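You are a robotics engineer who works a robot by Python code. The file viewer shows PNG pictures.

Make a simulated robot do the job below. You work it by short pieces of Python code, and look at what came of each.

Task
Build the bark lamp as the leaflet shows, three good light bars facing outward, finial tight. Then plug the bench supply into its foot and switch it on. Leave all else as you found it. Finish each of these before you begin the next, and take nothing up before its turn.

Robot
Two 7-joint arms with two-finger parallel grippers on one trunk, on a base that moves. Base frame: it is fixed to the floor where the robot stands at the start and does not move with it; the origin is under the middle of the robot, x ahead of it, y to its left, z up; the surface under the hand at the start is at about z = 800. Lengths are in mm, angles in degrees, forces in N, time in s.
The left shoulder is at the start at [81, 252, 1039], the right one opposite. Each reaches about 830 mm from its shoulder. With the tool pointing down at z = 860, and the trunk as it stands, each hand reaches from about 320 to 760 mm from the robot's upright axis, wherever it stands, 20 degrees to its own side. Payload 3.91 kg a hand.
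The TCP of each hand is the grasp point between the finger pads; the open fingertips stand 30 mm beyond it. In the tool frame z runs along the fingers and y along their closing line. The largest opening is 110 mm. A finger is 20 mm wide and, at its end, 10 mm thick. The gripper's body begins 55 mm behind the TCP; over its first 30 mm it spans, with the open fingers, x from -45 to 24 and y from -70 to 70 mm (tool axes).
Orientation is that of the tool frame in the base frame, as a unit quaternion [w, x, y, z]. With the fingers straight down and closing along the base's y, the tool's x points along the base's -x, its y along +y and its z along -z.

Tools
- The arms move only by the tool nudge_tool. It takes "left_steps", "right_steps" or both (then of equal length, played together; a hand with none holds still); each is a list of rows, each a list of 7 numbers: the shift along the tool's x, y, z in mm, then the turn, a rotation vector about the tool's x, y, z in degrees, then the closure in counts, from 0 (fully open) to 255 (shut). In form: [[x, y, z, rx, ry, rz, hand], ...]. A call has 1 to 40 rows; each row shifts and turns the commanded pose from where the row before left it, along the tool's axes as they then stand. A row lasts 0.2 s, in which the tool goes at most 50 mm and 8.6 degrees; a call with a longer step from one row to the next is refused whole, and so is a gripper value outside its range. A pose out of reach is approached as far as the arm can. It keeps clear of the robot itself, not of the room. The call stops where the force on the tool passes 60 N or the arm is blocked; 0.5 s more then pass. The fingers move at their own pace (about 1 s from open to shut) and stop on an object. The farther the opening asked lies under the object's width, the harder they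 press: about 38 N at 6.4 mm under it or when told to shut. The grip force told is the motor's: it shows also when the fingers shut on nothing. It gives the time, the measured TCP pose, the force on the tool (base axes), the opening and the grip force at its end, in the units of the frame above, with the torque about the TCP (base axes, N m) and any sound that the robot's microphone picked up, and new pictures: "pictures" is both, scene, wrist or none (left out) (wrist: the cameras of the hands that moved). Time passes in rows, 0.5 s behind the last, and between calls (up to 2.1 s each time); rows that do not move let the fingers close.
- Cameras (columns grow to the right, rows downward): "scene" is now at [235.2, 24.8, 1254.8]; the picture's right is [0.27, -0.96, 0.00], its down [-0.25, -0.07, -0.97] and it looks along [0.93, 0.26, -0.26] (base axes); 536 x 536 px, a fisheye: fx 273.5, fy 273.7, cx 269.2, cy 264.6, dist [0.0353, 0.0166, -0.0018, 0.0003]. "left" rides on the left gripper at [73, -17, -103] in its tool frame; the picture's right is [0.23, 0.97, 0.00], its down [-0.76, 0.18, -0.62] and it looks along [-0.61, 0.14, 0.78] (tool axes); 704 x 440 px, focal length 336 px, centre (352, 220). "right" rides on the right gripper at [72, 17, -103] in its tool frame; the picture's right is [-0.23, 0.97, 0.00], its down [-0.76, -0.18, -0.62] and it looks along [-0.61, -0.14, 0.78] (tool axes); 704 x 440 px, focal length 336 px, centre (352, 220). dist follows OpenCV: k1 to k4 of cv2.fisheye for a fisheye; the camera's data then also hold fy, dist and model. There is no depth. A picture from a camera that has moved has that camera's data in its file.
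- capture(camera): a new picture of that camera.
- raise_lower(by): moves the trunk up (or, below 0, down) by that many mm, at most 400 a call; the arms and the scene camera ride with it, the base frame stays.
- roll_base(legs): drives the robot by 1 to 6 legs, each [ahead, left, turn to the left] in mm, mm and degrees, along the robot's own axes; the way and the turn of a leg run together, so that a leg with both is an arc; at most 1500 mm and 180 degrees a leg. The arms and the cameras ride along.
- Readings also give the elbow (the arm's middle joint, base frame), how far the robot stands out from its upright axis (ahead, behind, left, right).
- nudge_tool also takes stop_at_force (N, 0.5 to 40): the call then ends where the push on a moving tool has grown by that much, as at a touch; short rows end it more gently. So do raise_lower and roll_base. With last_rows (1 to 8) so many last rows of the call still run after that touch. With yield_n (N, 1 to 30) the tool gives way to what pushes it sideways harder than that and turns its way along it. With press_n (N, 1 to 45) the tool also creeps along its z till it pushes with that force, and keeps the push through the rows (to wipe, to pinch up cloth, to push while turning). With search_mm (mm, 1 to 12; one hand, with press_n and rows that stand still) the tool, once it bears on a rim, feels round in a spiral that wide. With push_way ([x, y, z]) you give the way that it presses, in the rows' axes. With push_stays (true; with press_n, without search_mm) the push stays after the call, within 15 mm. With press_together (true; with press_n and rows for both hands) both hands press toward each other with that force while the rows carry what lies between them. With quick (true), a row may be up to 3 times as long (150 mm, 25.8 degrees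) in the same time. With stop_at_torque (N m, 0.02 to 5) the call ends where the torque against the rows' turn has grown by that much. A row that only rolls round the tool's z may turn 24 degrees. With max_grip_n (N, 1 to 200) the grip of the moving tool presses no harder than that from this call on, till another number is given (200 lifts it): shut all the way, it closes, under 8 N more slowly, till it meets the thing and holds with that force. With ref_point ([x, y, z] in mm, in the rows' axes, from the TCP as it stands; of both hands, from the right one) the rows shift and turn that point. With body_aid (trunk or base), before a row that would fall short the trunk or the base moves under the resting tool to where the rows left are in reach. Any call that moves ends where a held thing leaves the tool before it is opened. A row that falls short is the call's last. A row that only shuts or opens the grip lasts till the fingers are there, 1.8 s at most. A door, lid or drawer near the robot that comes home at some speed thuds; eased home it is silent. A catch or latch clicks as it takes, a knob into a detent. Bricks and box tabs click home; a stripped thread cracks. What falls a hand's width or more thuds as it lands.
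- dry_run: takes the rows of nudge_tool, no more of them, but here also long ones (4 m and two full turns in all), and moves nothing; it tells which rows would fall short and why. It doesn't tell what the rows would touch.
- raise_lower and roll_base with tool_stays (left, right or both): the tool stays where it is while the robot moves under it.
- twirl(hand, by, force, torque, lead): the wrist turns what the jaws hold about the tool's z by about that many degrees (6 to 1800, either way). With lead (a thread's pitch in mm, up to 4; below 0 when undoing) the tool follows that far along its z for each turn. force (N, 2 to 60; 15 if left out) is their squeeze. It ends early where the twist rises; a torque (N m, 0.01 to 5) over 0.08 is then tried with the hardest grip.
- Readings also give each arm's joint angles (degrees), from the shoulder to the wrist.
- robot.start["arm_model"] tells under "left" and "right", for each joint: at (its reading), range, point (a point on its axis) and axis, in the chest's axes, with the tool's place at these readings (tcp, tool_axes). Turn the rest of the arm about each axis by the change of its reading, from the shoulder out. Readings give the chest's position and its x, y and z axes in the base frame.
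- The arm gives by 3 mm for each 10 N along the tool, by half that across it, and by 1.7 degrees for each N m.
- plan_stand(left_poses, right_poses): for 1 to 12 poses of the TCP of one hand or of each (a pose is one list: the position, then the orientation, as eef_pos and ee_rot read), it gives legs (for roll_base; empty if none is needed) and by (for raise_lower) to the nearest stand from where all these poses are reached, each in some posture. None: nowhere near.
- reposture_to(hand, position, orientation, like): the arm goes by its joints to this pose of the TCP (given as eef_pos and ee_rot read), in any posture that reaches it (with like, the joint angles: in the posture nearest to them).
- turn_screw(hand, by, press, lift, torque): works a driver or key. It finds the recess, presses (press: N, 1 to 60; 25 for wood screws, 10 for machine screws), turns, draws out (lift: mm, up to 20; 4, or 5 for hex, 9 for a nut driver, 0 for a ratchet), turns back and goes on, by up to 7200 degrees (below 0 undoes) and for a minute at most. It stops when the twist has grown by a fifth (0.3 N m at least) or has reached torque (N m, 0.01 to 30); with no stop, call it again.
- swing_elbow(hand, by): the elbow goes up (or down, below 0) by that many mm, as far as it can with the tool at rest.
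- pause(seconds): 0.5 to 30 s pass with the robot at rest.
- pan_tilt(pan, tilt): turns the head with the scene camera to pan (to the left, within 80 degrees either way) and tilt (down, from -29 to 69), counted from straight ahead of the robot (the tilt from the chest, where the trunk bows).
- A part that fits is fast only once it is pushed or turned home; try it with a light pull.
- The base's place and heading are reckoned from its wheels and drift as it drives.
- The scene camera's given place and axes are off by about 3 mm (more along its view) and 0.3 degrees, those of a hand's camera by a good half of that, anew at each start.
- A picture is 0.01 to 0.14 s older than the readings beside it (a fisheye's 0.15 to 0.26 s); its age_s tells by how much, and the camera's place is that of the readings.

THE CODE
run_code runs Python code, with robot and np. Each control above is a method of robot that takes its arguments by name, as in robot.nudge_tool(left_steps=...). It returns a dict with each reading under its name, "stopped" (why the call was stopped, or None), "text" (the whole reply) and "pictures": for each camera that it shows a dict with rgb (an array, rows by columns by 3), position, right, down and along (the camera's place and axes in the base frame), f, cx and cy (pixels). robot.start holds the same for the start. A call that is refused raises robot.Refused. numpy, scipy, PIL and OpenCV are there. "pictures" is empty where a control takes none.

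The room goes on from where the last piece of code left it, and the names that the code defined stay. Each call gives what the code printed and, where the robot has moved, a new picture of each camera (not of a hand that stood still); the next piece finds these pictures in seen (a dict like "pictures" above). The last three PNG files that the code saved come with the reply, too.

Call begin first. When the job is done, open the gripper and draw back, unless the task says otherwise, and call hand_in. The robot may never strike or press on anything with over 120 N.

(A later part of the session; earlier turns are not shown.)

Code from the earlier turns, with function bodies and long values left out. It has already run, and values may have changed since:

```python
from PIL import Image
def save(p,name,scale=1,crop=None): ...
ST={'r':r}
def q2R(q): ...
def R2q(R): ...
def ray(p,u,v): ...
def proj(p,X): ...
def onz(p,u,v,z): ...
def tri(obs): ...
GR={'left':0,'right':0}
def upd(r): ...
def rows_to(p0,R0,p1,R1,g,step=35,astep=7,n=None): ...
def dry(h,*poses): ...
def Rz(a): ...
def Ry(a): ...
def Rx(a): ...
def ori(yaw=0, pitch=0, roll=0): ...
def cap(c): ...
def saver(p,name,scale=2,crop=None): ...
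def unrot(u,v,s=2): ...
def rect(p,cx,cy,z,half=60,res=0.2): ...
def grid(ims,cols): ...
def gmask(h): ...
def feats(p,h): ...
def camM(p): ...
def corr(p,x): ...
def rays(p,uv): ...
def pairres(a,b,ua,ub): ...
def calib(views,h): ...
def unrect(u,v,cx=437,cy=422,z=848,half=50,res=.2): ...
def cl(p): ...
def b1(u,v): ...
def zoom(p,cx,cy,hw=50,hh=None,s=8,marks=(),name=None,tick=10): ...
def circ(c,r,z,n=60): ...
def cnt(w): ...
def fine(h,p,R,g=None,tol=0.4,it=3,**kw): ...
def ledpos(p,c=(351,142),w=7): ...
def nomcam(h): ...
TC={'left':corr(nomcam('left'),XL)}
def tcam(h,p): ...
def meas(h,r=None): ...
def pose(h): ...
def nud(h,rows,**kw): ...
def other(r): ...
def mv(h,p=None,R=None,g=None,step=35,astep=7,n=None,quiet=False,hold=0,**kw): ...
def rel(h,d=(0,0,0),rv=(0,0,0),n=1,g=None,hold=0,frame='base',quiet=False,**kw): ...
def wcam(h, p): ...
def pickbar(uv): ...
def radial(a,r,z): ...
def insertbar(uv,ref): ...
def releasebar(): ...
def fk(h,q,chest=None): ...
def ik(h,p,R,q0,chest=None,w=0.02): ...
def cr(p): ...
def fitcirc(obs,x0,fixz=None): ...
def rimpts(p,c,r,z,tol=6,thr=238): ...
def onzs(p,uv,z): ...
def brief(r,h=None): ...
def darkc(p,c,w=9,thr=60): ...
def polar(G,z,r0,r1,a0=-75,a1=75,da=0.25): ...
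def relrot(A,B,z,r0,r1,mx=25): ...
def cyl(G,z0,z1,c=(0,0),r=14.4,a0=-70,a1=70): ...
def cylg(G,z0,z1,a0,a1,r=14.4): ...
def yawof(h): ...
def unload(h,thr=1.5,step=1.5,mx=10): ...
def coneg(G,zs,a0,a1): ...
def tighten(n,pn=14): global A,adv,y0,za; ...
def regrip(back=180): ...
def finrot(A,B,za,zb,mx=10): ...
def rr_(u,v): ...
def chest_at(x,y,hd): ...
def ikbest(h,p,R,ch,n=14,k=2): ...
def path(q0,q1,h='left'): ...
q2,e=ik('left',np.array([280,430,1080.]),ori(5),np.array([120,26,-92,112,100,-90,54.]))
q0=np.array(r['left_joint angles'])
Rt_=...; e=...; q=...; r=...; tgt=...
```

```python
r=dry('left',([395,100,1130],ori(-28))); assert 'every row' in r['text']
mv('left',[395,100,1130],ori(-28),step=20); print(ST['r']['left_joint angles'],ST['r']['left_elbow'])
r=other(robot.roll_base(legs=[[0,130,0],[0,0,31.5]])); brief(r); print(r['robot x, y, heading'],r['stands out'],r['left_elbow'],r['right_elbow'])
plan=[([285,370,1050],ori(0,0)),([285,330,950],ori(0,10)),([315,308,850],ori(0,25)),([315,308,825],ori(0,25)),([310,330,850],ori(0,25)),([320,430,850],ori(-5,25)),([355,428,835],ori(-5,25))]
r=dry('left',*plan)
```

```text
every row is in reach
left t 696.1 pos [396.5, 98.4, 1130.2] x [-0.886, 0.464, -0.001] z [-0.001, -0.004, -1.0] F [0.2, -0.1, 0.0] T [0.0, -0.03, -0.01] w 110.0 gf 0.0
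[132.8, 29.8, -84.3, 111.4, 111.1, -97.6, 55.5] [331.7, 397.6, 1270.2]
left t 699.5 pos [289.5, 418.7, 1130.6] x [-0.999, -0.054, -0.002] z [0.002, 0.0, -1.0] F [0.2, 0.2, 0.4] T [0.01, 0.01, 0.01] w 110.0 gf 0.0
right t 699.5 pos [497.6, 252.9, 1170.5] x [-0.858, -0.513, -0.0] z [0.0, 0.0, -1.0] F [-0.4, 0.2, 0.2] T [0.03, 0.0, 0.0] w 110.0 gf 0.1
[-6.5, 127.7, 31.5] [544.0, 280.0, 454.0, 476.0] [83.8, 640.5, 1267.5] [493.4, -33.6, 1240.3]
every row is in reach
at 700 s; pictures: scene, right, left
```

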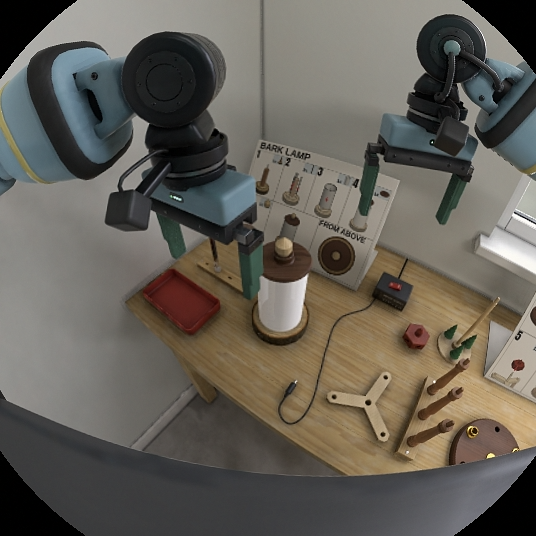

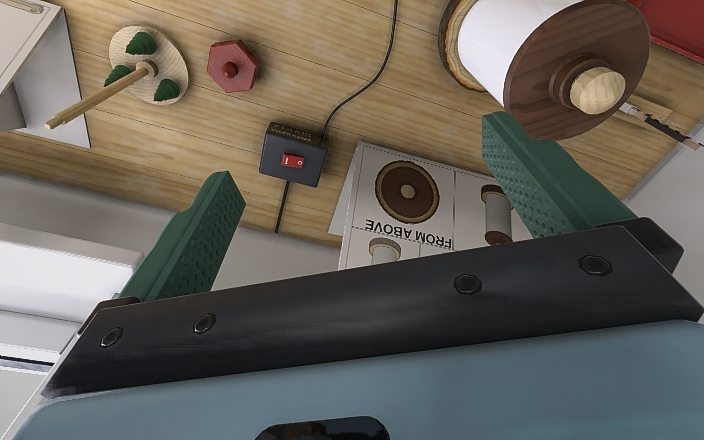

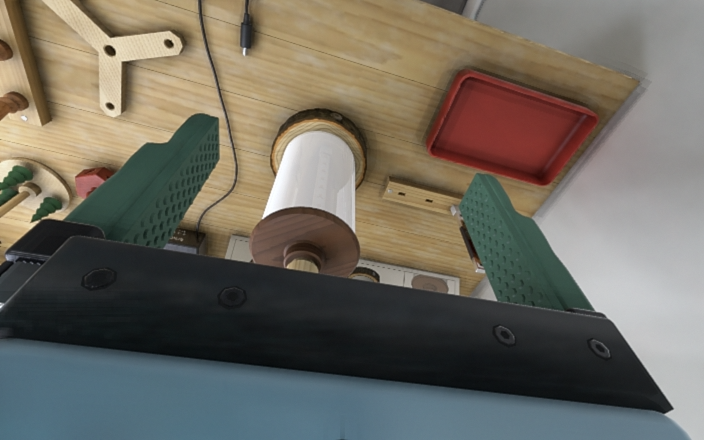

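```python
def show(h): print('   J',ST['r'][h+'_joint angles'],'elbow',ST['r'][h+'_elbow'])
plan=[([290,420,1040],ori(0,0)),([295,425,950],ori(0,10)),([320,430,875],ori(0,25)),([290,340,900],ori(0,15)),([300,308,890],ori(0,0))]
r=dry('left',*plan); assert 'every row' in r['text']
Z={}
for i,(p,R) in enumerate(plan):
    mv('left',p,R,step=15,hold=2,g=cnt(60)); show('left')
    assert ST['r']['left_elbow'][1]<700
    Z[i]=wcam('left',cap('left'))
Image.fromarray(grid([Z[i]['rgb'] for i in range(1,5)],2)).save('a.png')
```

```text
every row is in reach
left t 701.5 pos [289.8, 420.0, 1040.3] x [-1.0, -0.002, -0.0] z [0.0, 0.0, -1.0] F [0.3, -0.5, -0.4] T [-0.02, -0.02, 0.02] w 60.2 gf 0.0
   J [123.1, 30.9, -90.2, 116.5, 99.7, -90.5, 54.4] elbow [86.9, 650.5, 1224.5]
left t 703.4 pos [292.9, 425.4, 951.7] x [-0.985, -0.002, -0.175] z [0.175, -0.002, -0.985] F [0.6, 0.1, -0.3] T [0.02, 0.0, -0.01] w 60.2 gf 0.0
   J [115.6, 34.7, -97.3, 123.7, 79.1, -78.6, 59.0] elbow [70.2, 666.0, 1171.4]
left t 705.3 pos [319.0, 428.7, 874.4] x [-0.908, -0.003, -0.418] z [0.418, -0.005, -0.908] F [-0.4, -0.1, 0.2] T [0.0, 0.01, 0.0] w 60.2 gf 0.1
   J [104.4, 36.6, -103.1, 123.4, 50.6, -66.5, 64.9] elbow [56.3, 666.9, 1115.7]
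left t 707.2 pos [289.1, 340.7, 899.6] x [-0.966, -0.0, -0.26] z [0.26, -0.002, -0.966] F [0.1, 0.0, 0.0] T [0.03, -0.03, 0.01] w 60.2 gf 0.1
   J [106.2, 22.7, -99.6, 126.3, 62.5, -80.0, 75.4] elbow [123.9, 620.2, 1121.3]
left t 708.3 pos [300.4, 308.1, 889.9] x [-1.0, 0.002, 0.004] z [-0.004, 0.002, -1.0] F [0.4, 0.0, -0.5] T [-0.01, 0.01, 0.01] w 60.2 gf 0.0
   J [106.3, 12.8, -98.0, 112.5, 79.7, -84.1, 69.3] elbow [166.4, 580.6, 1120.1]
at 708 s; pictures: scene, left, a.png
```

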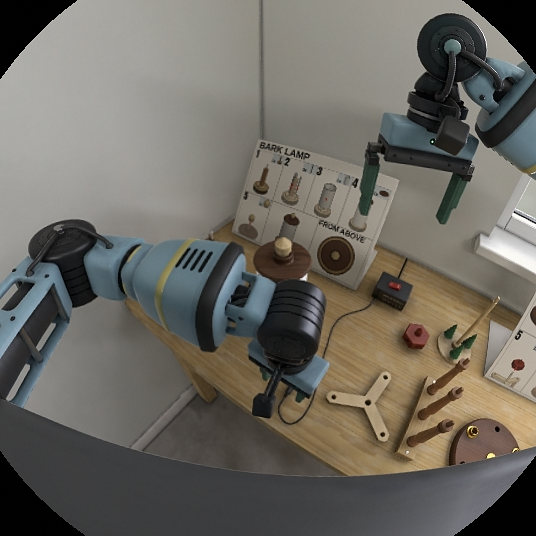

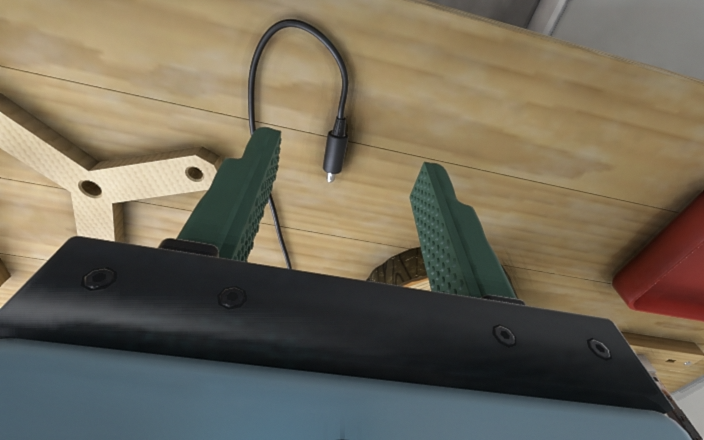

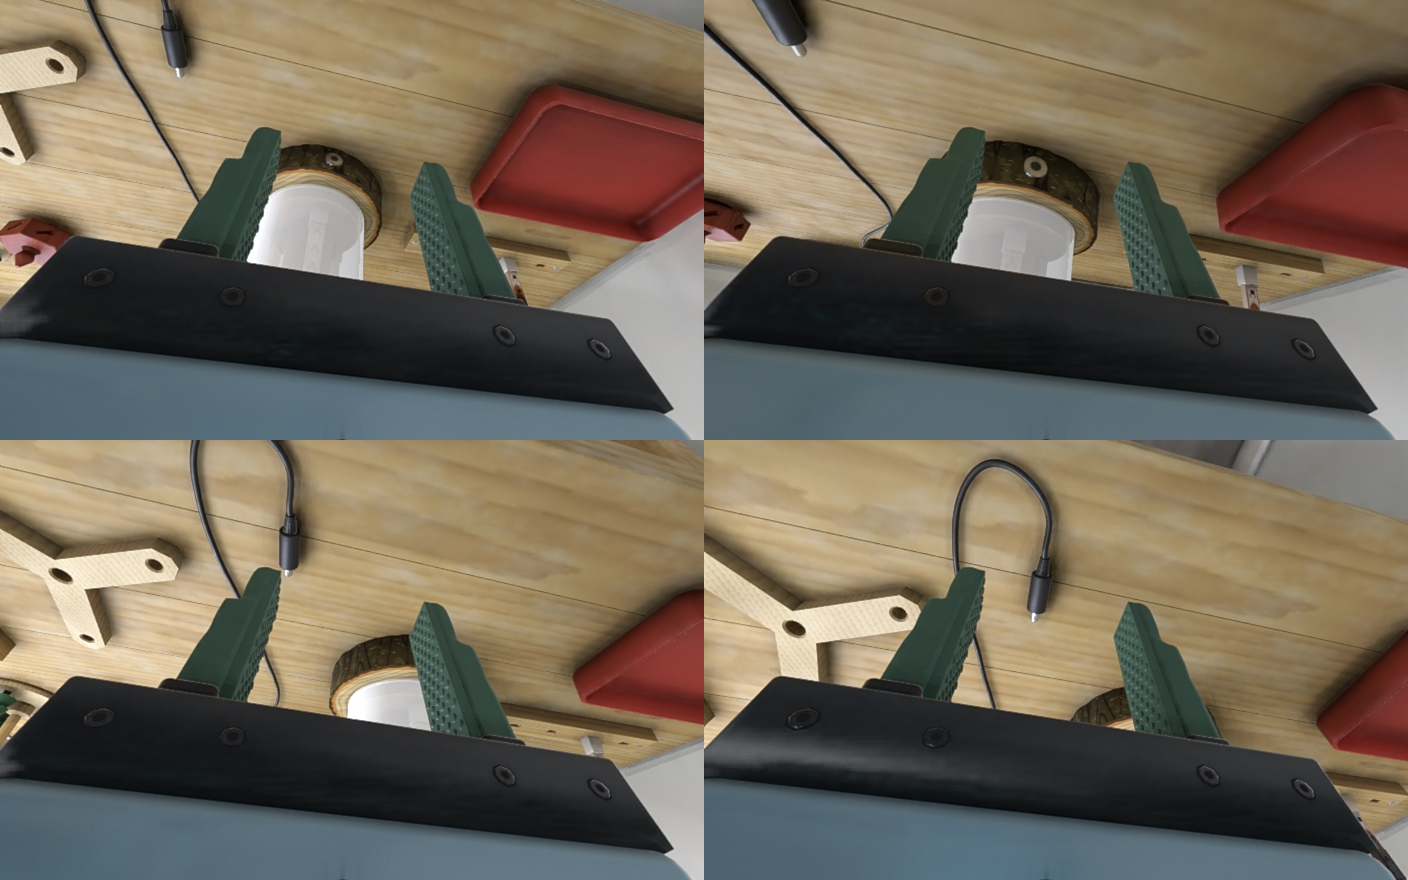

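```python
Image.fromarray(grid([zoom(Z[4],335,150,25,45,10),zoom(Z[3],289,105,25,45,10),zoom(Z[1],175,45,25,45,10)],3)).save('a.png')
Image.fromarray(grid([zoom(Z[1],334,160,25,25,12),zoom(Z[2],331,166,25,25,12)],2)).save('b.png')
_=zoom(Z[2],85,35,35,35,10,name='c.png')
```

```text
at 708 s; pictures: a.png, b.png, c.png
```

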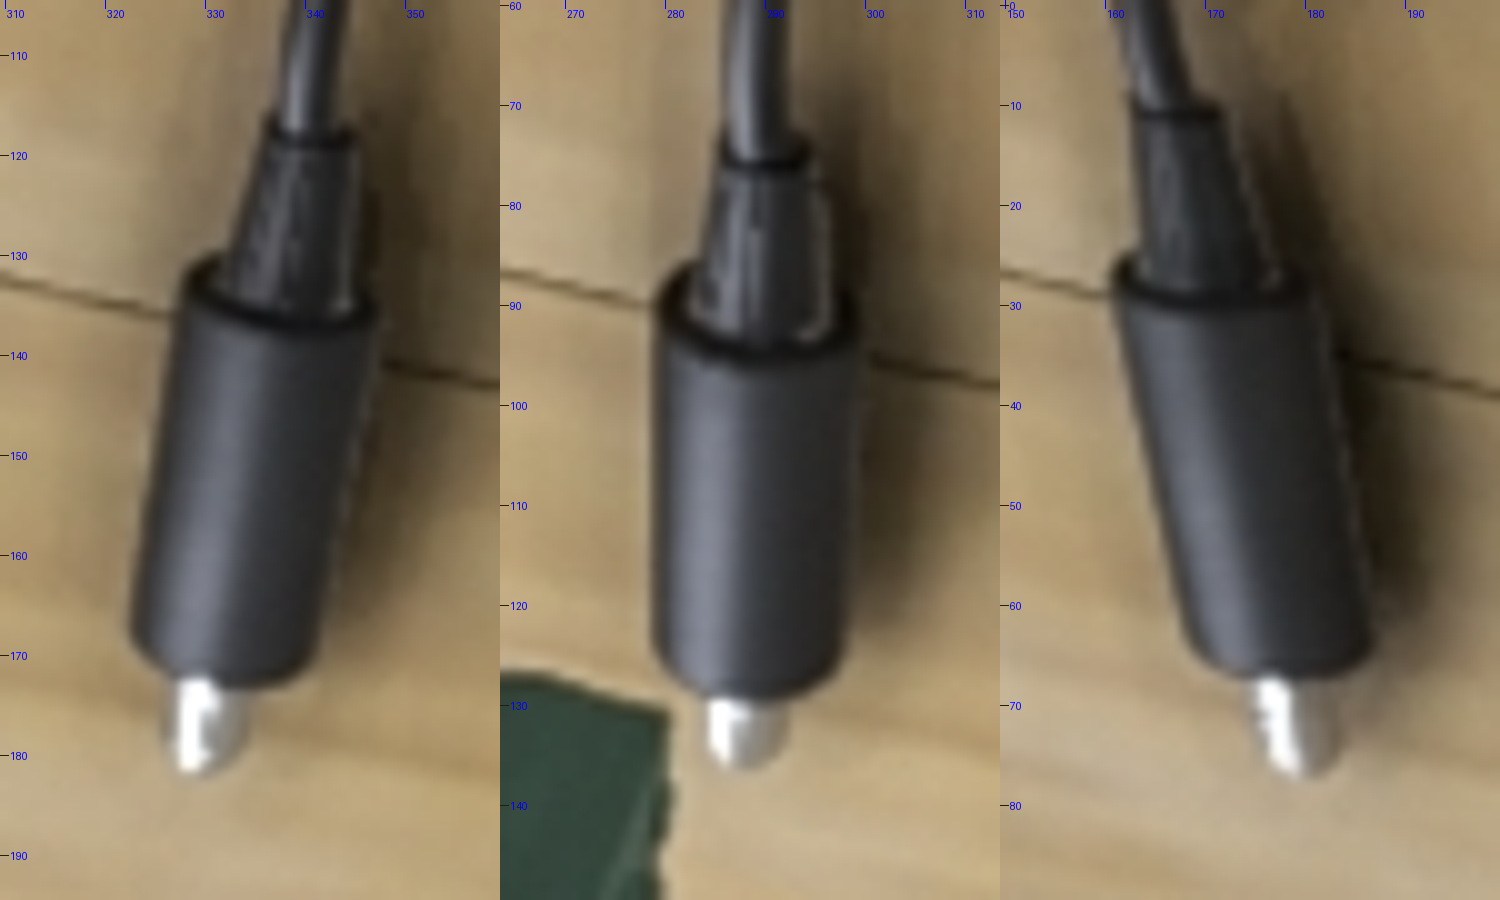

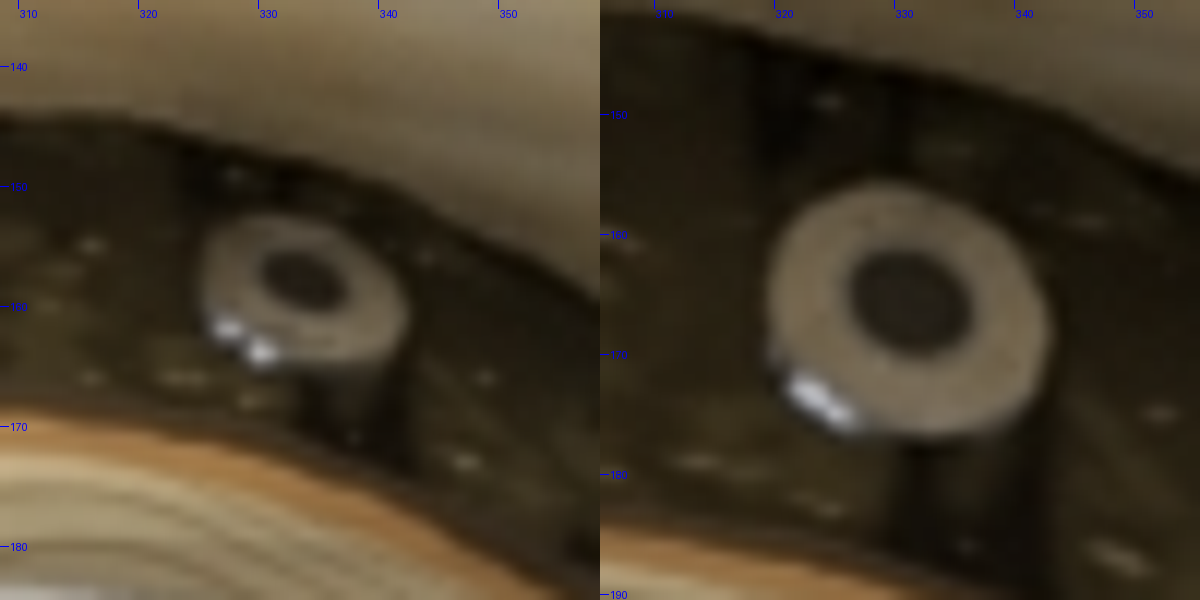

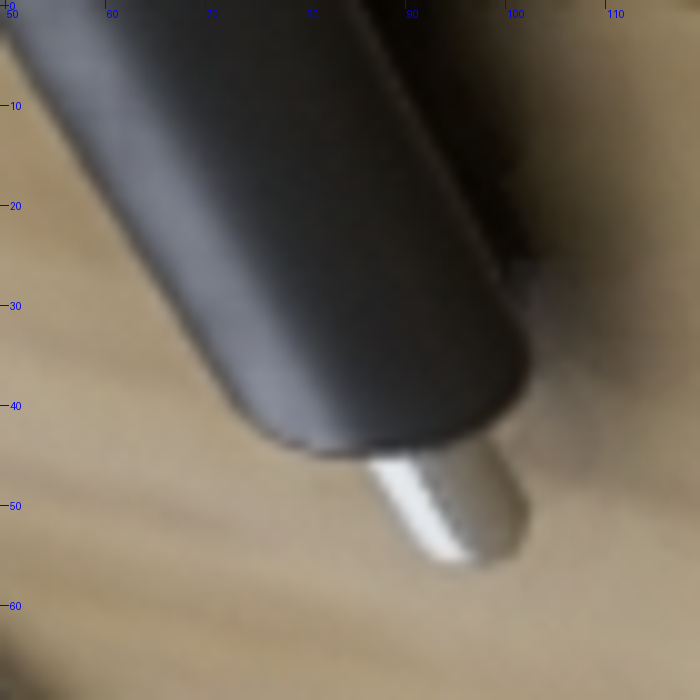

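```python
rear,e1_=tri([(Z[4],337.7,133.8),(Z[3],289.2,90.5),(Z[1],170.5,27.5)])
front,e2_=tri([(Z[4],331.8,168.5),(Z[3],288.3,123.7),(Z[1],177.3,63.2),(Z[2],87,37)])
tip,e3_=tri([(Z[4],329.7,180),(Z[3],288.1,134),(Z[1],179.8,75.3),(Z[2],96,53)])
print(rear,e1_,front,e2_,tip,e3_)
for nm,uv in dict(rear=(337.7,133.8),front=(331.8,168.5),tip=(329.7,180)).items(): print(nm,onz(Z[4],*uv,806))
print('dia',np.linalg.norm(onz(Z[4],325,150,806)-onz(Z[4],344.6,153,806)))
SK,e=tri([(Z[1],333.8,157.9),(Z[2],331.3,165.7)]);print('socket',SK,e)
Image.fromarray(grid([zoom(Z[2],320,205,90,75,5,marks=[circ(SK+[67,-6,0],48,830),circ(SK+[67,-6,0],65,830)]),zoom(Z[0],315,160,90,75,5,marks=[circ(SK+[67,-6,0],48,830),circ(SK+[67,-6,0],65,830)])],1)).save('a.png')
```

```text
[311.59 303.7  803.72] [array([0.3, 0.1]), array([ 0.3, -1.2]), array([-0.5,  1. ])] [334.31 304.56 804.85] [array([ 0.6, -0.5]), array([-0.1, -1.4]), array([-0.7,  0.7]), array([1.1, 1.6])] [342.86 304.81 804.79] [array([ 0.6, -0.7]), array([-0.3, -1.1]), array([-0.9,  0.4]), array([1.5, 1.9])]
rear [310.54 303.35 806.  ]
front [334.08 304.2  806.  ]
tip [342.68 304.41 806.  ]
dia 11.997408519308527
socket [380.05 424.93 815.25] [array([-0.2, -0. ]), array([0.3, 0.1])]
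at 708 s; pictures: a.png
```

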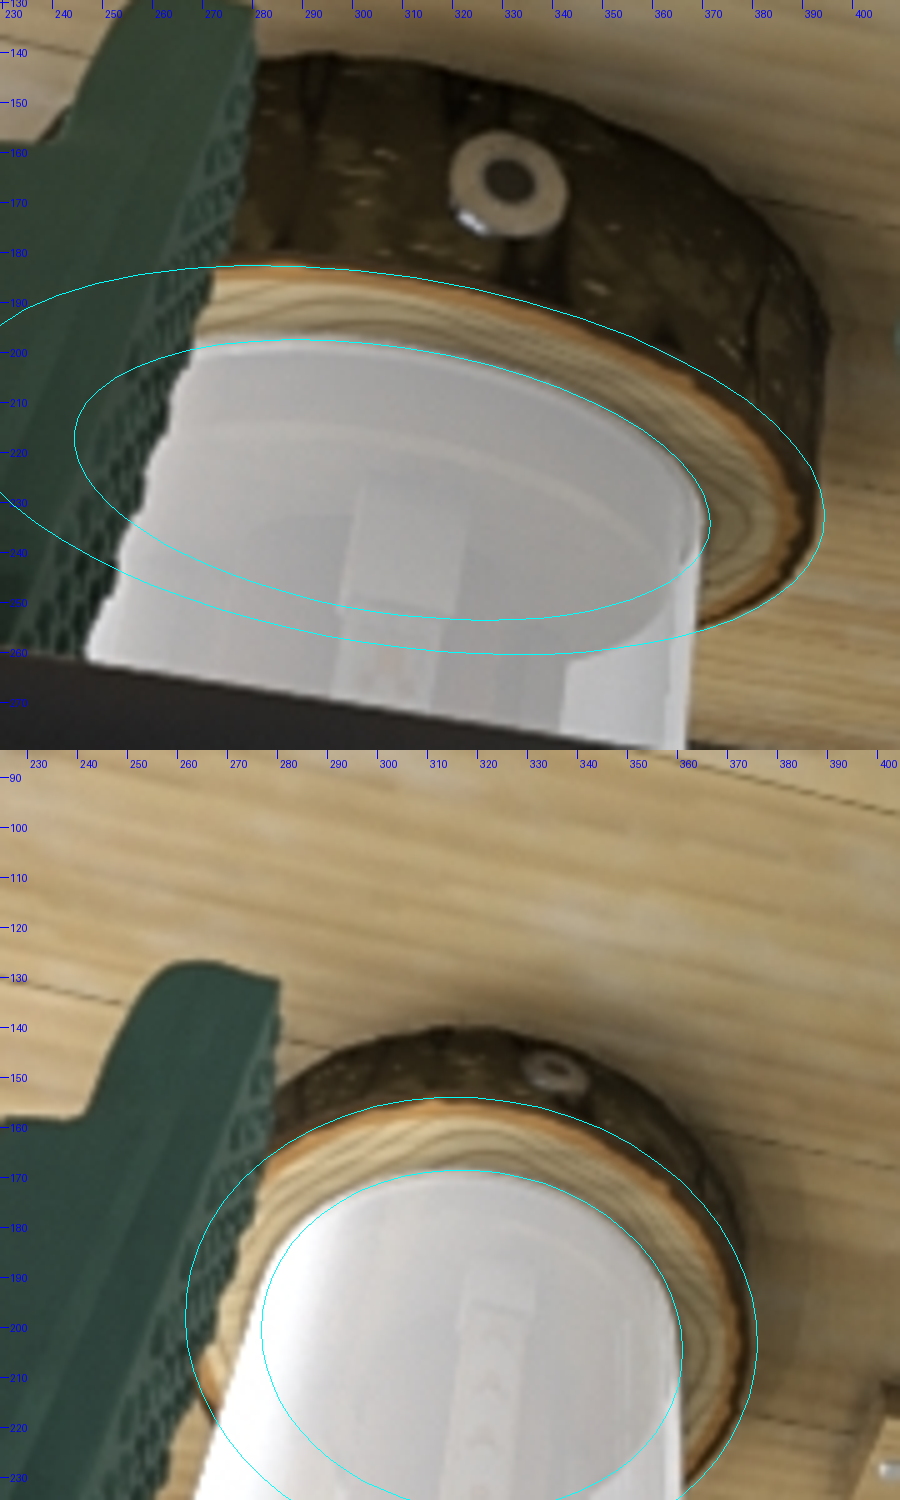

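```python
GR['right']=cnt(52)
plan=[([455,380,1140],ori(60)),([446.5,418,1100],ori(60)),([446.5,418,1033],ori(60))]
r=dry('right',*plan); assert 'every row' in r['text']
for p,R in plan[:2]: mv('right',p,R,step=15,hold=2); show('right')
RH=cap('right')
Tn=corr(nomcam('right'),np.array([0.3,0.3,0,0,0,0])); TC['right']=Tn
z=pose('right')[0][2]
_=zoom(tcam('right',RH),355,120,110,110,5,marks=[circ([0,0],50,z-1002.5),circ([0,0],14.4,z-1033)],name='a.png')
```

```text
every row is in reach
right t 710.8 pos [455.5, 380.0, 1139.0] x [-0.504, -0.864, 0.0] z [0.004, -0.002, -1.0] F [0.3, 0.0, 0.1] T [-0.02, 0.0, 0.04] w 52.9 gf 0.1
   J [129.2, 11.2, -85.2, 74.9, -77.2, 101.5, -142.8] elbow [462.5, 76.9, 1263.1]
right t 712.4 pos [446.3, 419.0, 1100.5] x [-0.5, -0.866, -0.001] z [-0.001, 0.002, -1.0] F [0.1, -0.6, 0.5] T [0.01, 0.03, -0.02] w 52.9 gf 0.1
   J [125.7, 5.3, -87.0, 69.2, -80.0, 98.0, -143.8] elbow [452.2, 110.9, 1242.7]
at 712 s; pictures: scene, right, a.png
```

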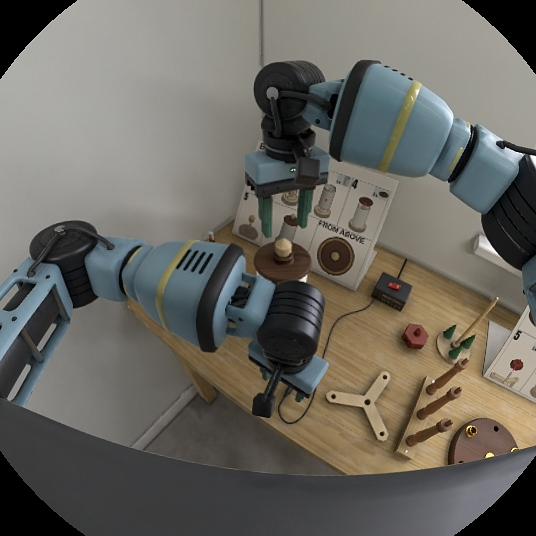

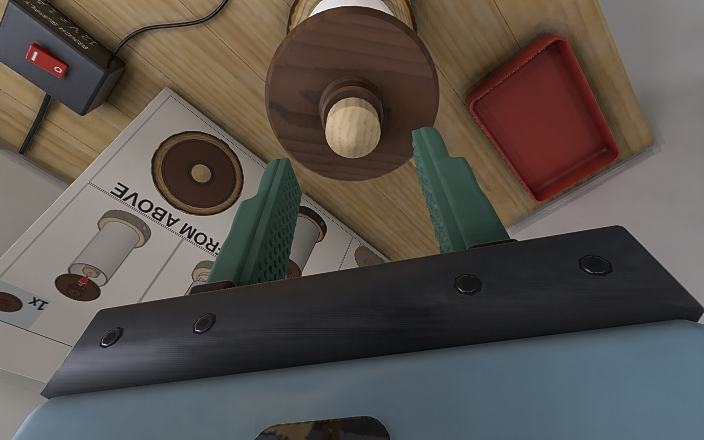

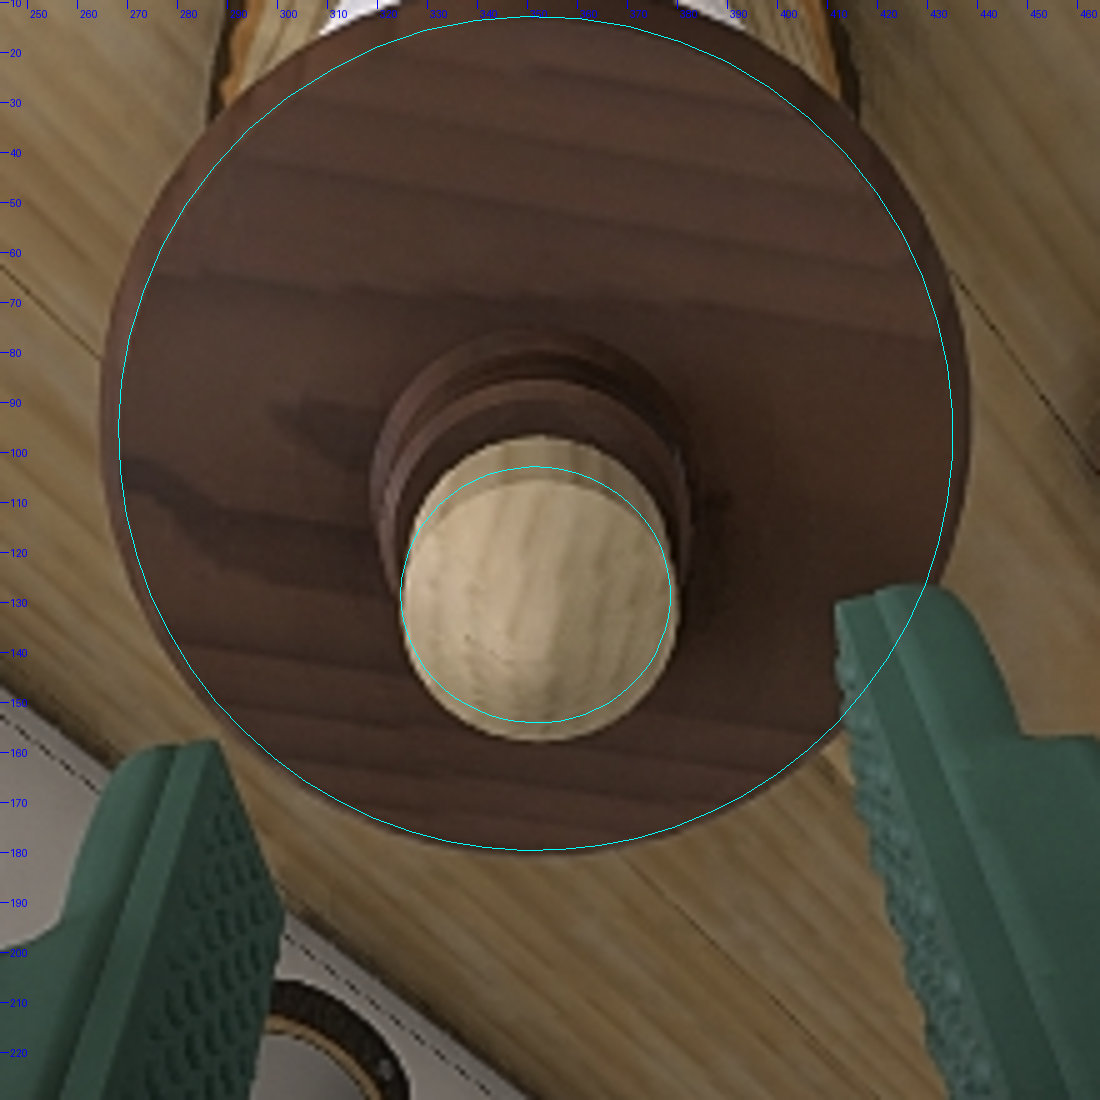

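```python
mv('right',[446.5,418.5,1042],ori(60),step=8,quiet=True,stop_at_force=4)
r=rel('right',(0,0,-14),n=10,stop_at_force=4)
RP=ori(2,15)
tp=np.array([320.3,304.0,803.4])-30*RP[:,2]; print(tp)
plan=[(tp+[0,0,25],RP),(tp,RP)]
r=dry('left',*plan); assert 'every row' in r['text']
mv('left',*plan[0],g=cnt(30),step=10,hold=3); show('left')
PL=wcam('left',cap('left'))
_=zoom(PL,349,140,50,60,9,marks=[[310.8,303.5,805.7],[334.2,304.3,805.7],[342.8,304.5,805.7]],name='a.png')
```

```text
right t 717.7 pos [447.5, 418.2, 1032.6] x [-0.5, -0.866, -0.001] z [-0.001, 0.002, -1.0] F [1.0, 0.1, 0.6] T [0.01, 0.02, -0.02] w 52.9 gf 0.1
  STOPPED stopped in row 10 (right hand): the force on the tool changed by as much as was asked; the commanded pose now lies on the row's line, as far along as the tool got
[312.54 303.73 832.38]
every row is in reach
left t 719.2 pos [311.6, 303.3, 858.9] x [-0.967, -0.029, -0.254] z [0.254, 0.006, -0.967] F [0.2, -0.6, 0.7] T [-0.01, -0.03, -0.01] w 30.3 gf 0.1
   J [102.4, 14.1, -102.9, 117.6, 58.4, -78.3, 79.1] elbow [160.3, 583.4, 1096.5]
at 719 s; pictures: scene, right, left, a.png
```

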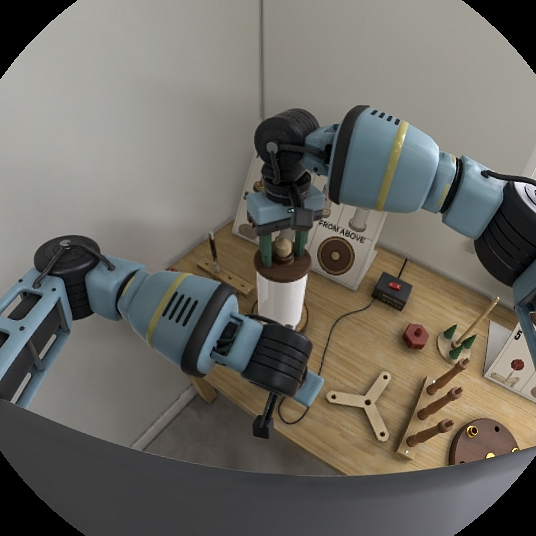

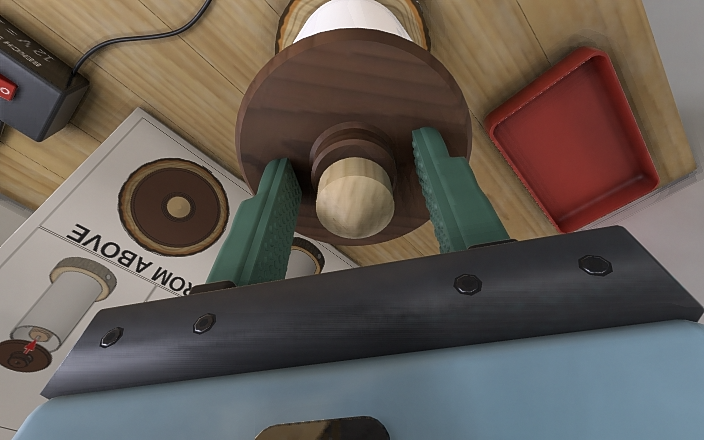

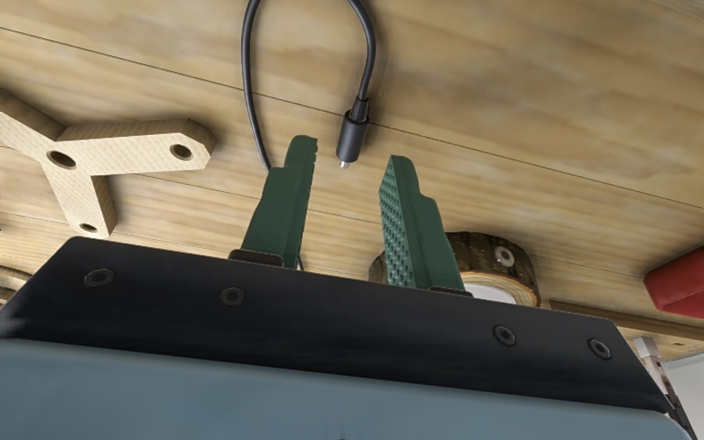

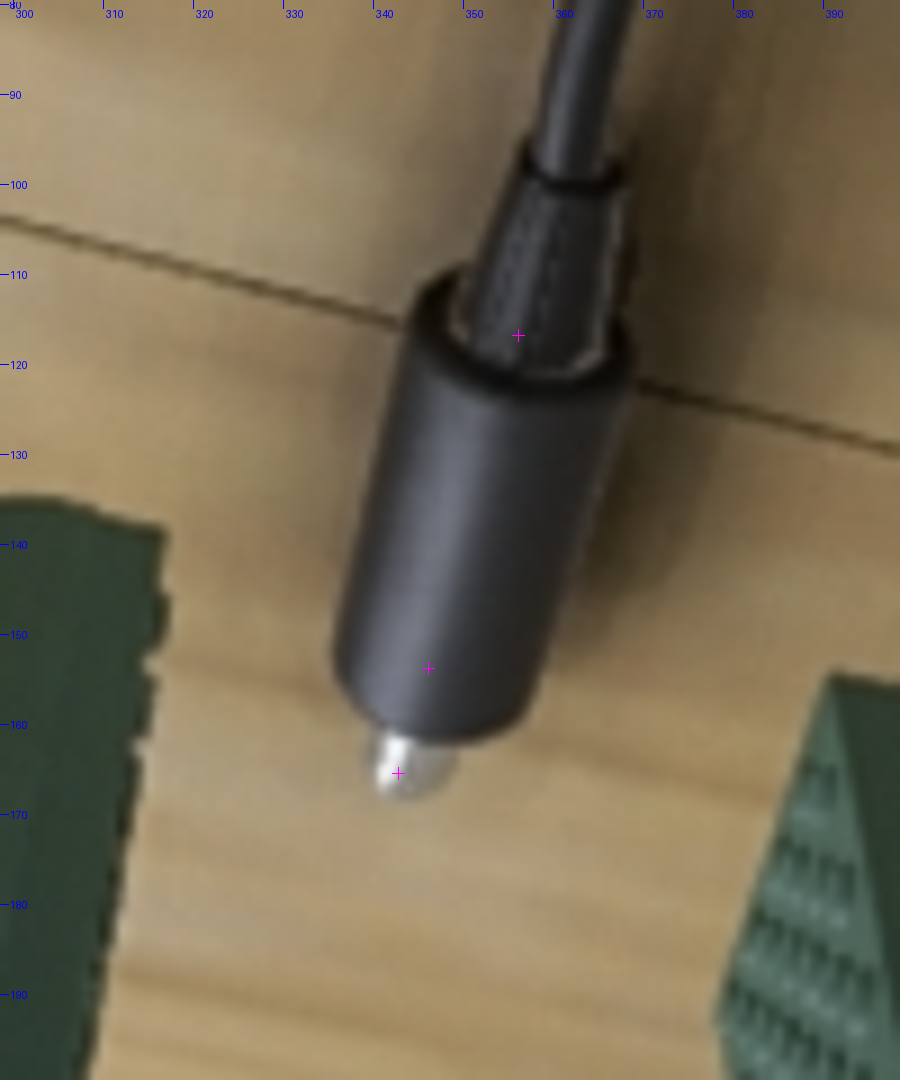

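```python
import inspect
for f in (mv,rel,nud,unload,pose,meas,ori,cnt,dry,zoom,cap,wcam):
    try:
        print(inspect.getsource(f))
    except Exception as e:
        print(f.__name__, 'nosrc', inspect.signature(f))
show('left'); show('right')
print(GR, tp, SK)
pl=cap('left'); ps=cap('scene')
print(type(pl))
```

```text
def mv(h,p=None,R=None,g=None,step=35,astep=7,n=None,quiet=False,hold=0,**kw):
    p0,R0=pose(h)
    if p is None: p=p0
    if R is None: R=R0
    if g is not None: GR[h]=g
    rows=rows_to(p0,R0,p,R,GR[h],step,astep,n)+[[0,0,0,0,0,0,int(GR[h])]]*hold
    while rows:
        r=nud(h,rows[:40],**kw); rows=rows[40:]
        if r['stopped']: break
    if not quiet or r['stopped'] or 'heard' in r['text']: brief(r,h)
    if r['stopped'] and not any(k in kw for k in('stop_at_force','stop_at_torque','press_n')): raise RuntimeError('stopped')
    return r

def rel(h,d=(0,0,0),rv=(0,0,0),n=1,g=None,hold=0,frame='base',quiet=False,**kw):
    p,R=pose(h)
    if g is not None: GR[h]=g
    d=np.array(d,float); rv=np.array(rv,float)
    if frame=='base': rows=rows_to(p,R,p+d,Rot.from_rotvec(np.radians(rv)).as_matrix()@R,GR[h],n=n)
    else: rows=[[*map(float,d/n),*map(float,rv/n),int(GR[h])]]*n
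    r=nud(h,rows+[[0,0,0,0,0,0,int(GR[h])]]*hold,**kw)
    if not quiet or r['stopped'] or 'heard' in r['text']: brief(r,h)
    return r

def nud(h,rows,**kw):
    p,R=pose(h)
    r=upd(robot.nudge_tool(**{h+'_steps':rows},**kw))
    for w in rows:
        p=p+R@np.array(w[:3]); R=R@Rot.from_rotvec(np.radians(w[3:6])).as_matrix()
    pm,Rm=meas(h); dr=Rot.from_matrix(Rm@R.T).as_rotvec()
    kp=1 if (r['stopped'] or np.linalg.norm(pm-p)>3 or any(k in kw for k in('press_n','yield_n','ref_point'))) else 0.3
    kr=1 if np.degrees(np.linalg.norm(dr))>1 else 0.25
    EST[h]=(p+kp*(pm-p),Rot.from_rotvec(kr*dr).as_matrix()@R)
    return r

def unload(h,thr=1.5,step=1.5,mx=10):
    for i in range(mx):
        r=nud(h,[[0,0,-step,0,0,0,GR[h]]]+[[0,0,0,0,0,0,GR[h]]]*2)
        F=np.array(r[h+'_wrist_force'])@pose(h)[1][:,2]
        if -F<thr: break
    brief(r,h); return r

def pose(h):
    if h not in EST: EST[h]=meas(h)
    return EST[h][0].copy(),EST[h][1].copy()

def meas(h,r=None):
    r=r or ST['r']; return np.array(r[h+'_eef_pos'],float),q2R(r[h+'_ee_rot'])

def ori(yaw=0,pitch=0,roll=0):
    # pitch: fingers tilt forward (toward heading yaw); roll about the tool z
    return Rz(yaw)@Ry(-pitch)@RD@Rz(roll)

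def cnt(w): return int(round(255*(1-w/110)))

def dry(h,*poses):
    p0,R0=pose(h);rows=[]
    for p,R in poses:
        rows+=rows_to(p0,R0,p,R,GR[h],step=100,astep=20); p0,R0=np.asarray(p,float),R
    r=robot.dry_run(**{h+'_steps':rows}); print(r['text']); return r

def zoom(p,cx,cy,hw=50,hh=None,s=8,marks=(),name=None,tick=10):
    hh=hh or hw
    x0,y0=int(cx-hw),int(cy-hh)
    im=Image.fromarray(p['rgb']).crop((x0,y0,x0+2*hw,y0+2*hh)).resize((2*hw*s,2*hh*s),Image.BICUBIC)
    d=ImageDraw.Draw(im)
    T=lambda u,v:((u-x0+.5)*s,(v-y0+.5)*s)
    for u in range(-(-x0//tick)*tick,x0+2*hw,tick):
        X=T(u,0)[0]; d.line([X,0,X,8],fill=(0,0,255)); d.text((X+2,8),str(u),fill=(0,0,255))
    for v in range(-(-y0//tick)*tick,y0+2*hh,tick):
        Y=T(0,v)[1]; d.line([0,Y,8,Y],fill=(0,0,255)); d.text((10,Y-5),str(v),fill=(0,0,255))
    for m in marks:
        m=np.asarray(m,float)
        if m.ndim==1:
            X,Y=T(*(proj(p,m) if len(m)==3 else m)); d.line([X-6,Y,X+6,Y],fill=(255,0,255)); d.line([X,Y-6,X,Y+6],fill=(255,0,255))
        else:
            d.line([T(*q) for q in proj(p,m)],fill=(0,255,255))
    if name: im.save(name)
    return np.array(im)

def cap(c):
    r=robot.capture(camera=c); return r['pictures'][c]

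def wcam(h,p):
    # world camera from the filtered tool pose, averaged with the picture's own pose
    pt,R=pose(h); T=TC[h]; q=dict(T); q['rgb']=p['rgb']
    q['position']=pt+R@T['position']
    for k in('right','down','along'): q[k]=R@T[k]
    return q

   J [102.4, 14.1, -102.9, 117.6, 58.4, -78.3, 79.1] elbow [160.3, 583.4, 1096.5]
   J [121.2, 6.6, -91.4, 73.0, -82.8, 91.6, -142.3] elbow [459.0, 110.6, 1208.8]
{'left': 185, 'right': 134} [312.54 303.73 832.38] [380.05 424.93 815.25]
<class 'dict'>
at 719 s; pictures: none, as the robot has not moved
```

```python
Image.fromarray(pl['rgb']).resize((1408,880)).save('a.png'); Image.fromarray(ps['rgb']).resize((1072,1072)).save('b.png')
print(pose('left'),pose('right'))
print({k:v for k,v in ST['r'].items() if 'force' in k or 'open' in k or 'grip' in k})
```

```text
(array([312.26, 303.6 , 857.83]), array([[-0.97, -0.03,  0.26],
       [-0.03,  1.  ,  0.01],
       [-0.26, -0.  , -0.97]])) (array([ 447.5,  418.2, 1032.6]), array([[-0.5 , -0.87, -0.  ],
       [-0.87,  0.5 ,  0.  ],
       [-0.  ,  0.  , -1.  ]]))
{'left_wrist_force': [0.2, -0.6, 0.7], 'left_mean force': [0.41, -0.42, -0.01], 'left_gripper_force': 0.1, 'right_wrist_force': [0.2, 0.5, -0.9], 'right_mean force': [-0.05, -0.04, -0.01], 'right_gripper_force': 0.1}
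at 719 s; pictures: a.png, b.png
```

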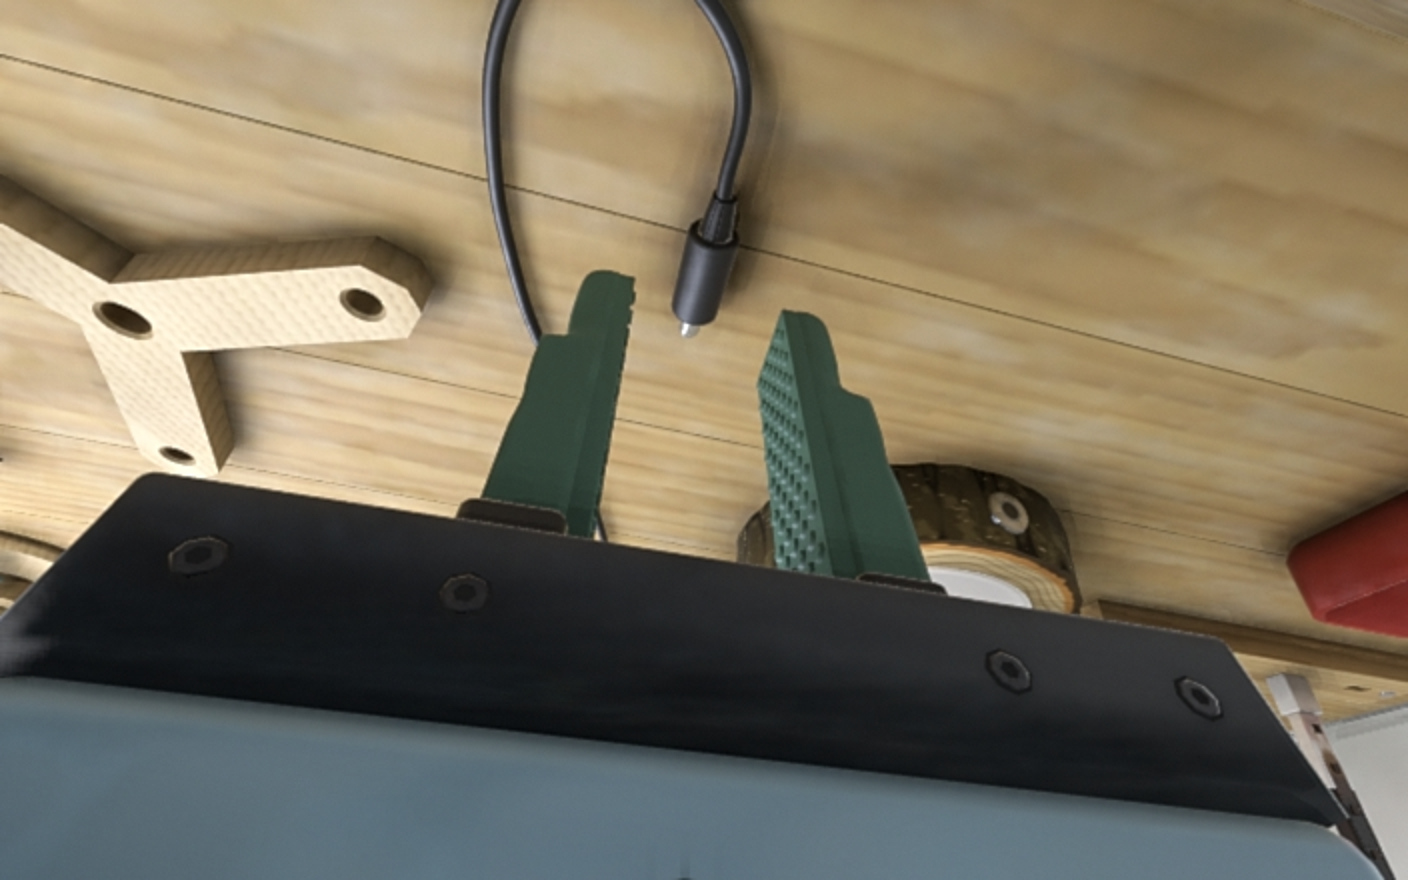

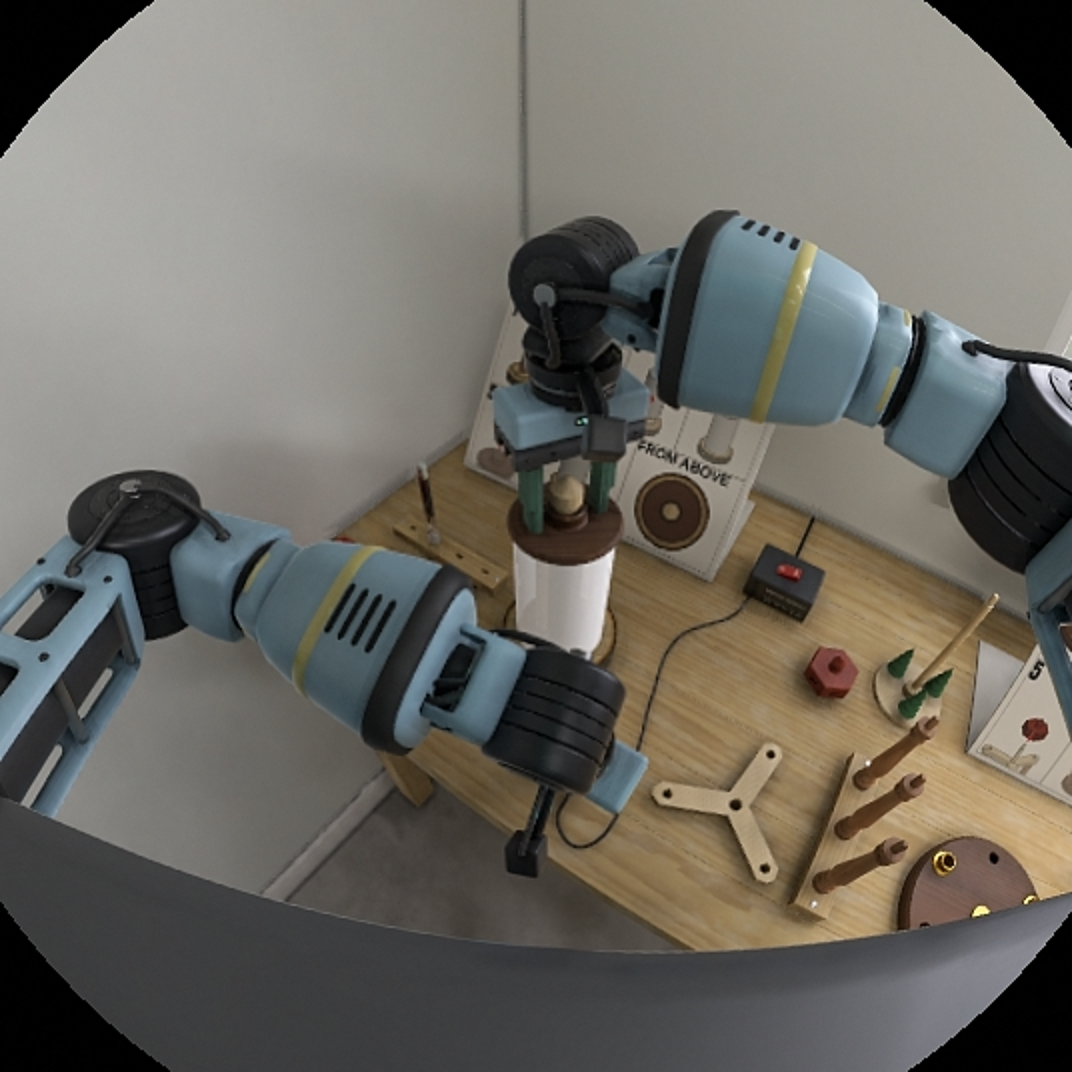

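```python
r=mv('left',tp+[0,0.3,5],RP,step=10,stop_at_force=5)
if not r['stopped']:
    r=rel('left',(0,0,-8),n=10,stop_at_force=3)
print(pose('left')[0], r['stopped'])
```

```text
left t 720.5 pos [312.4, 304.4, 837.0] x [-0.966, -0.031, -0.258] z [0.258, 0.01, -0.966] F [-0.5, -0.2, -0.3] T [-0.02, -0.01, 0.01] w 30.3 gf 0.0
left t 723.2 pos [312.8, 304.0, 831.8] x [-0.965, -0.029, -0.26] z [0.26, 0.012, -0.966] F [-0.5, 0.0, 0.3] T [0.0, -0.01, 0.0] w 30.3 gf 0.0
  STOPPED stopped in row 10 (left hand): the force on the tool changed by as much as was asked; the commanded pose now lies on the row's line, as far along as the tool got
[312.8 304.  831.8] stopped in row 10 (left hand): the force on the tool changed by as much as was asked; the commanded pose now lies on the row's line, as far along as the tool got
at 723 s; pictures: scene, left
```

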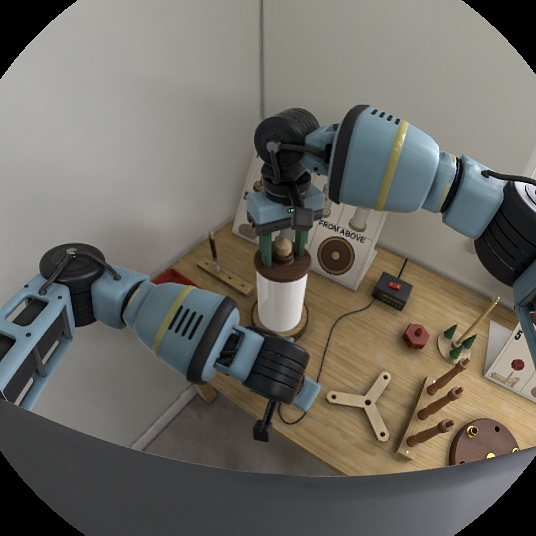

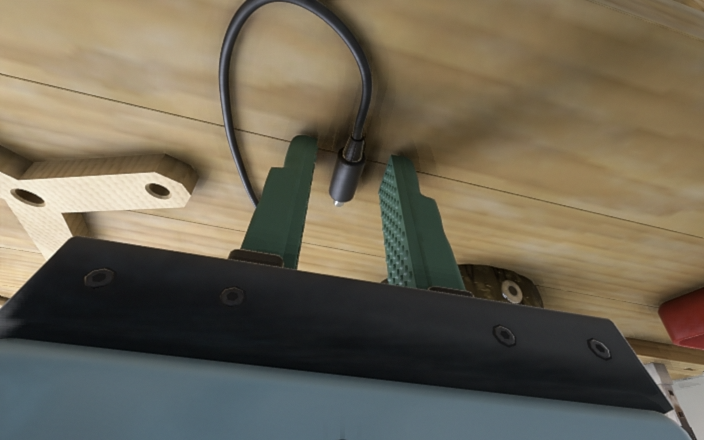

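```python
r=rel('left',(0,0,0.5),hold=1)
r=rel('left',(0,0,0),g=cnt(16),hold=1)
r=rel('left',(0,0,0),g=255,hold=3,max_grip_n=200)
pl=cap('left'); zoom(tcam('left',pl),350,180,70,60,7,name='a.png');
```

```text
left t 723.8 pos [313.1, 304.0, 831.8] x [-0.965, -0.029, -0.26] z [0.26, 0.012, -0.966] F [0.6, 0.0, 0.0] T [0.01, 0.01, 0.01] w 30.3 gf 0.2
left t 724.6 pos [313.1, 303.9, 831.8] x [-0.965, -0.029, -0.26] z [0.26, 0.012, -0.966] F [0.1, 0.5, -0.5] T [0.01, 0.0, 0.03] w 16.3 gf 0.1
left t 725.8 pos [313.1, 304.0, 832.3] x [-0.965, -0.037, -0.26] z [0.26, 0.013, -0.966] F [0.0, 0.6, 0.0] T [0.03, 0.02, -0.03] w 10.6 gf 37.9
at 726 s; pictures: scene, left, a.png
```

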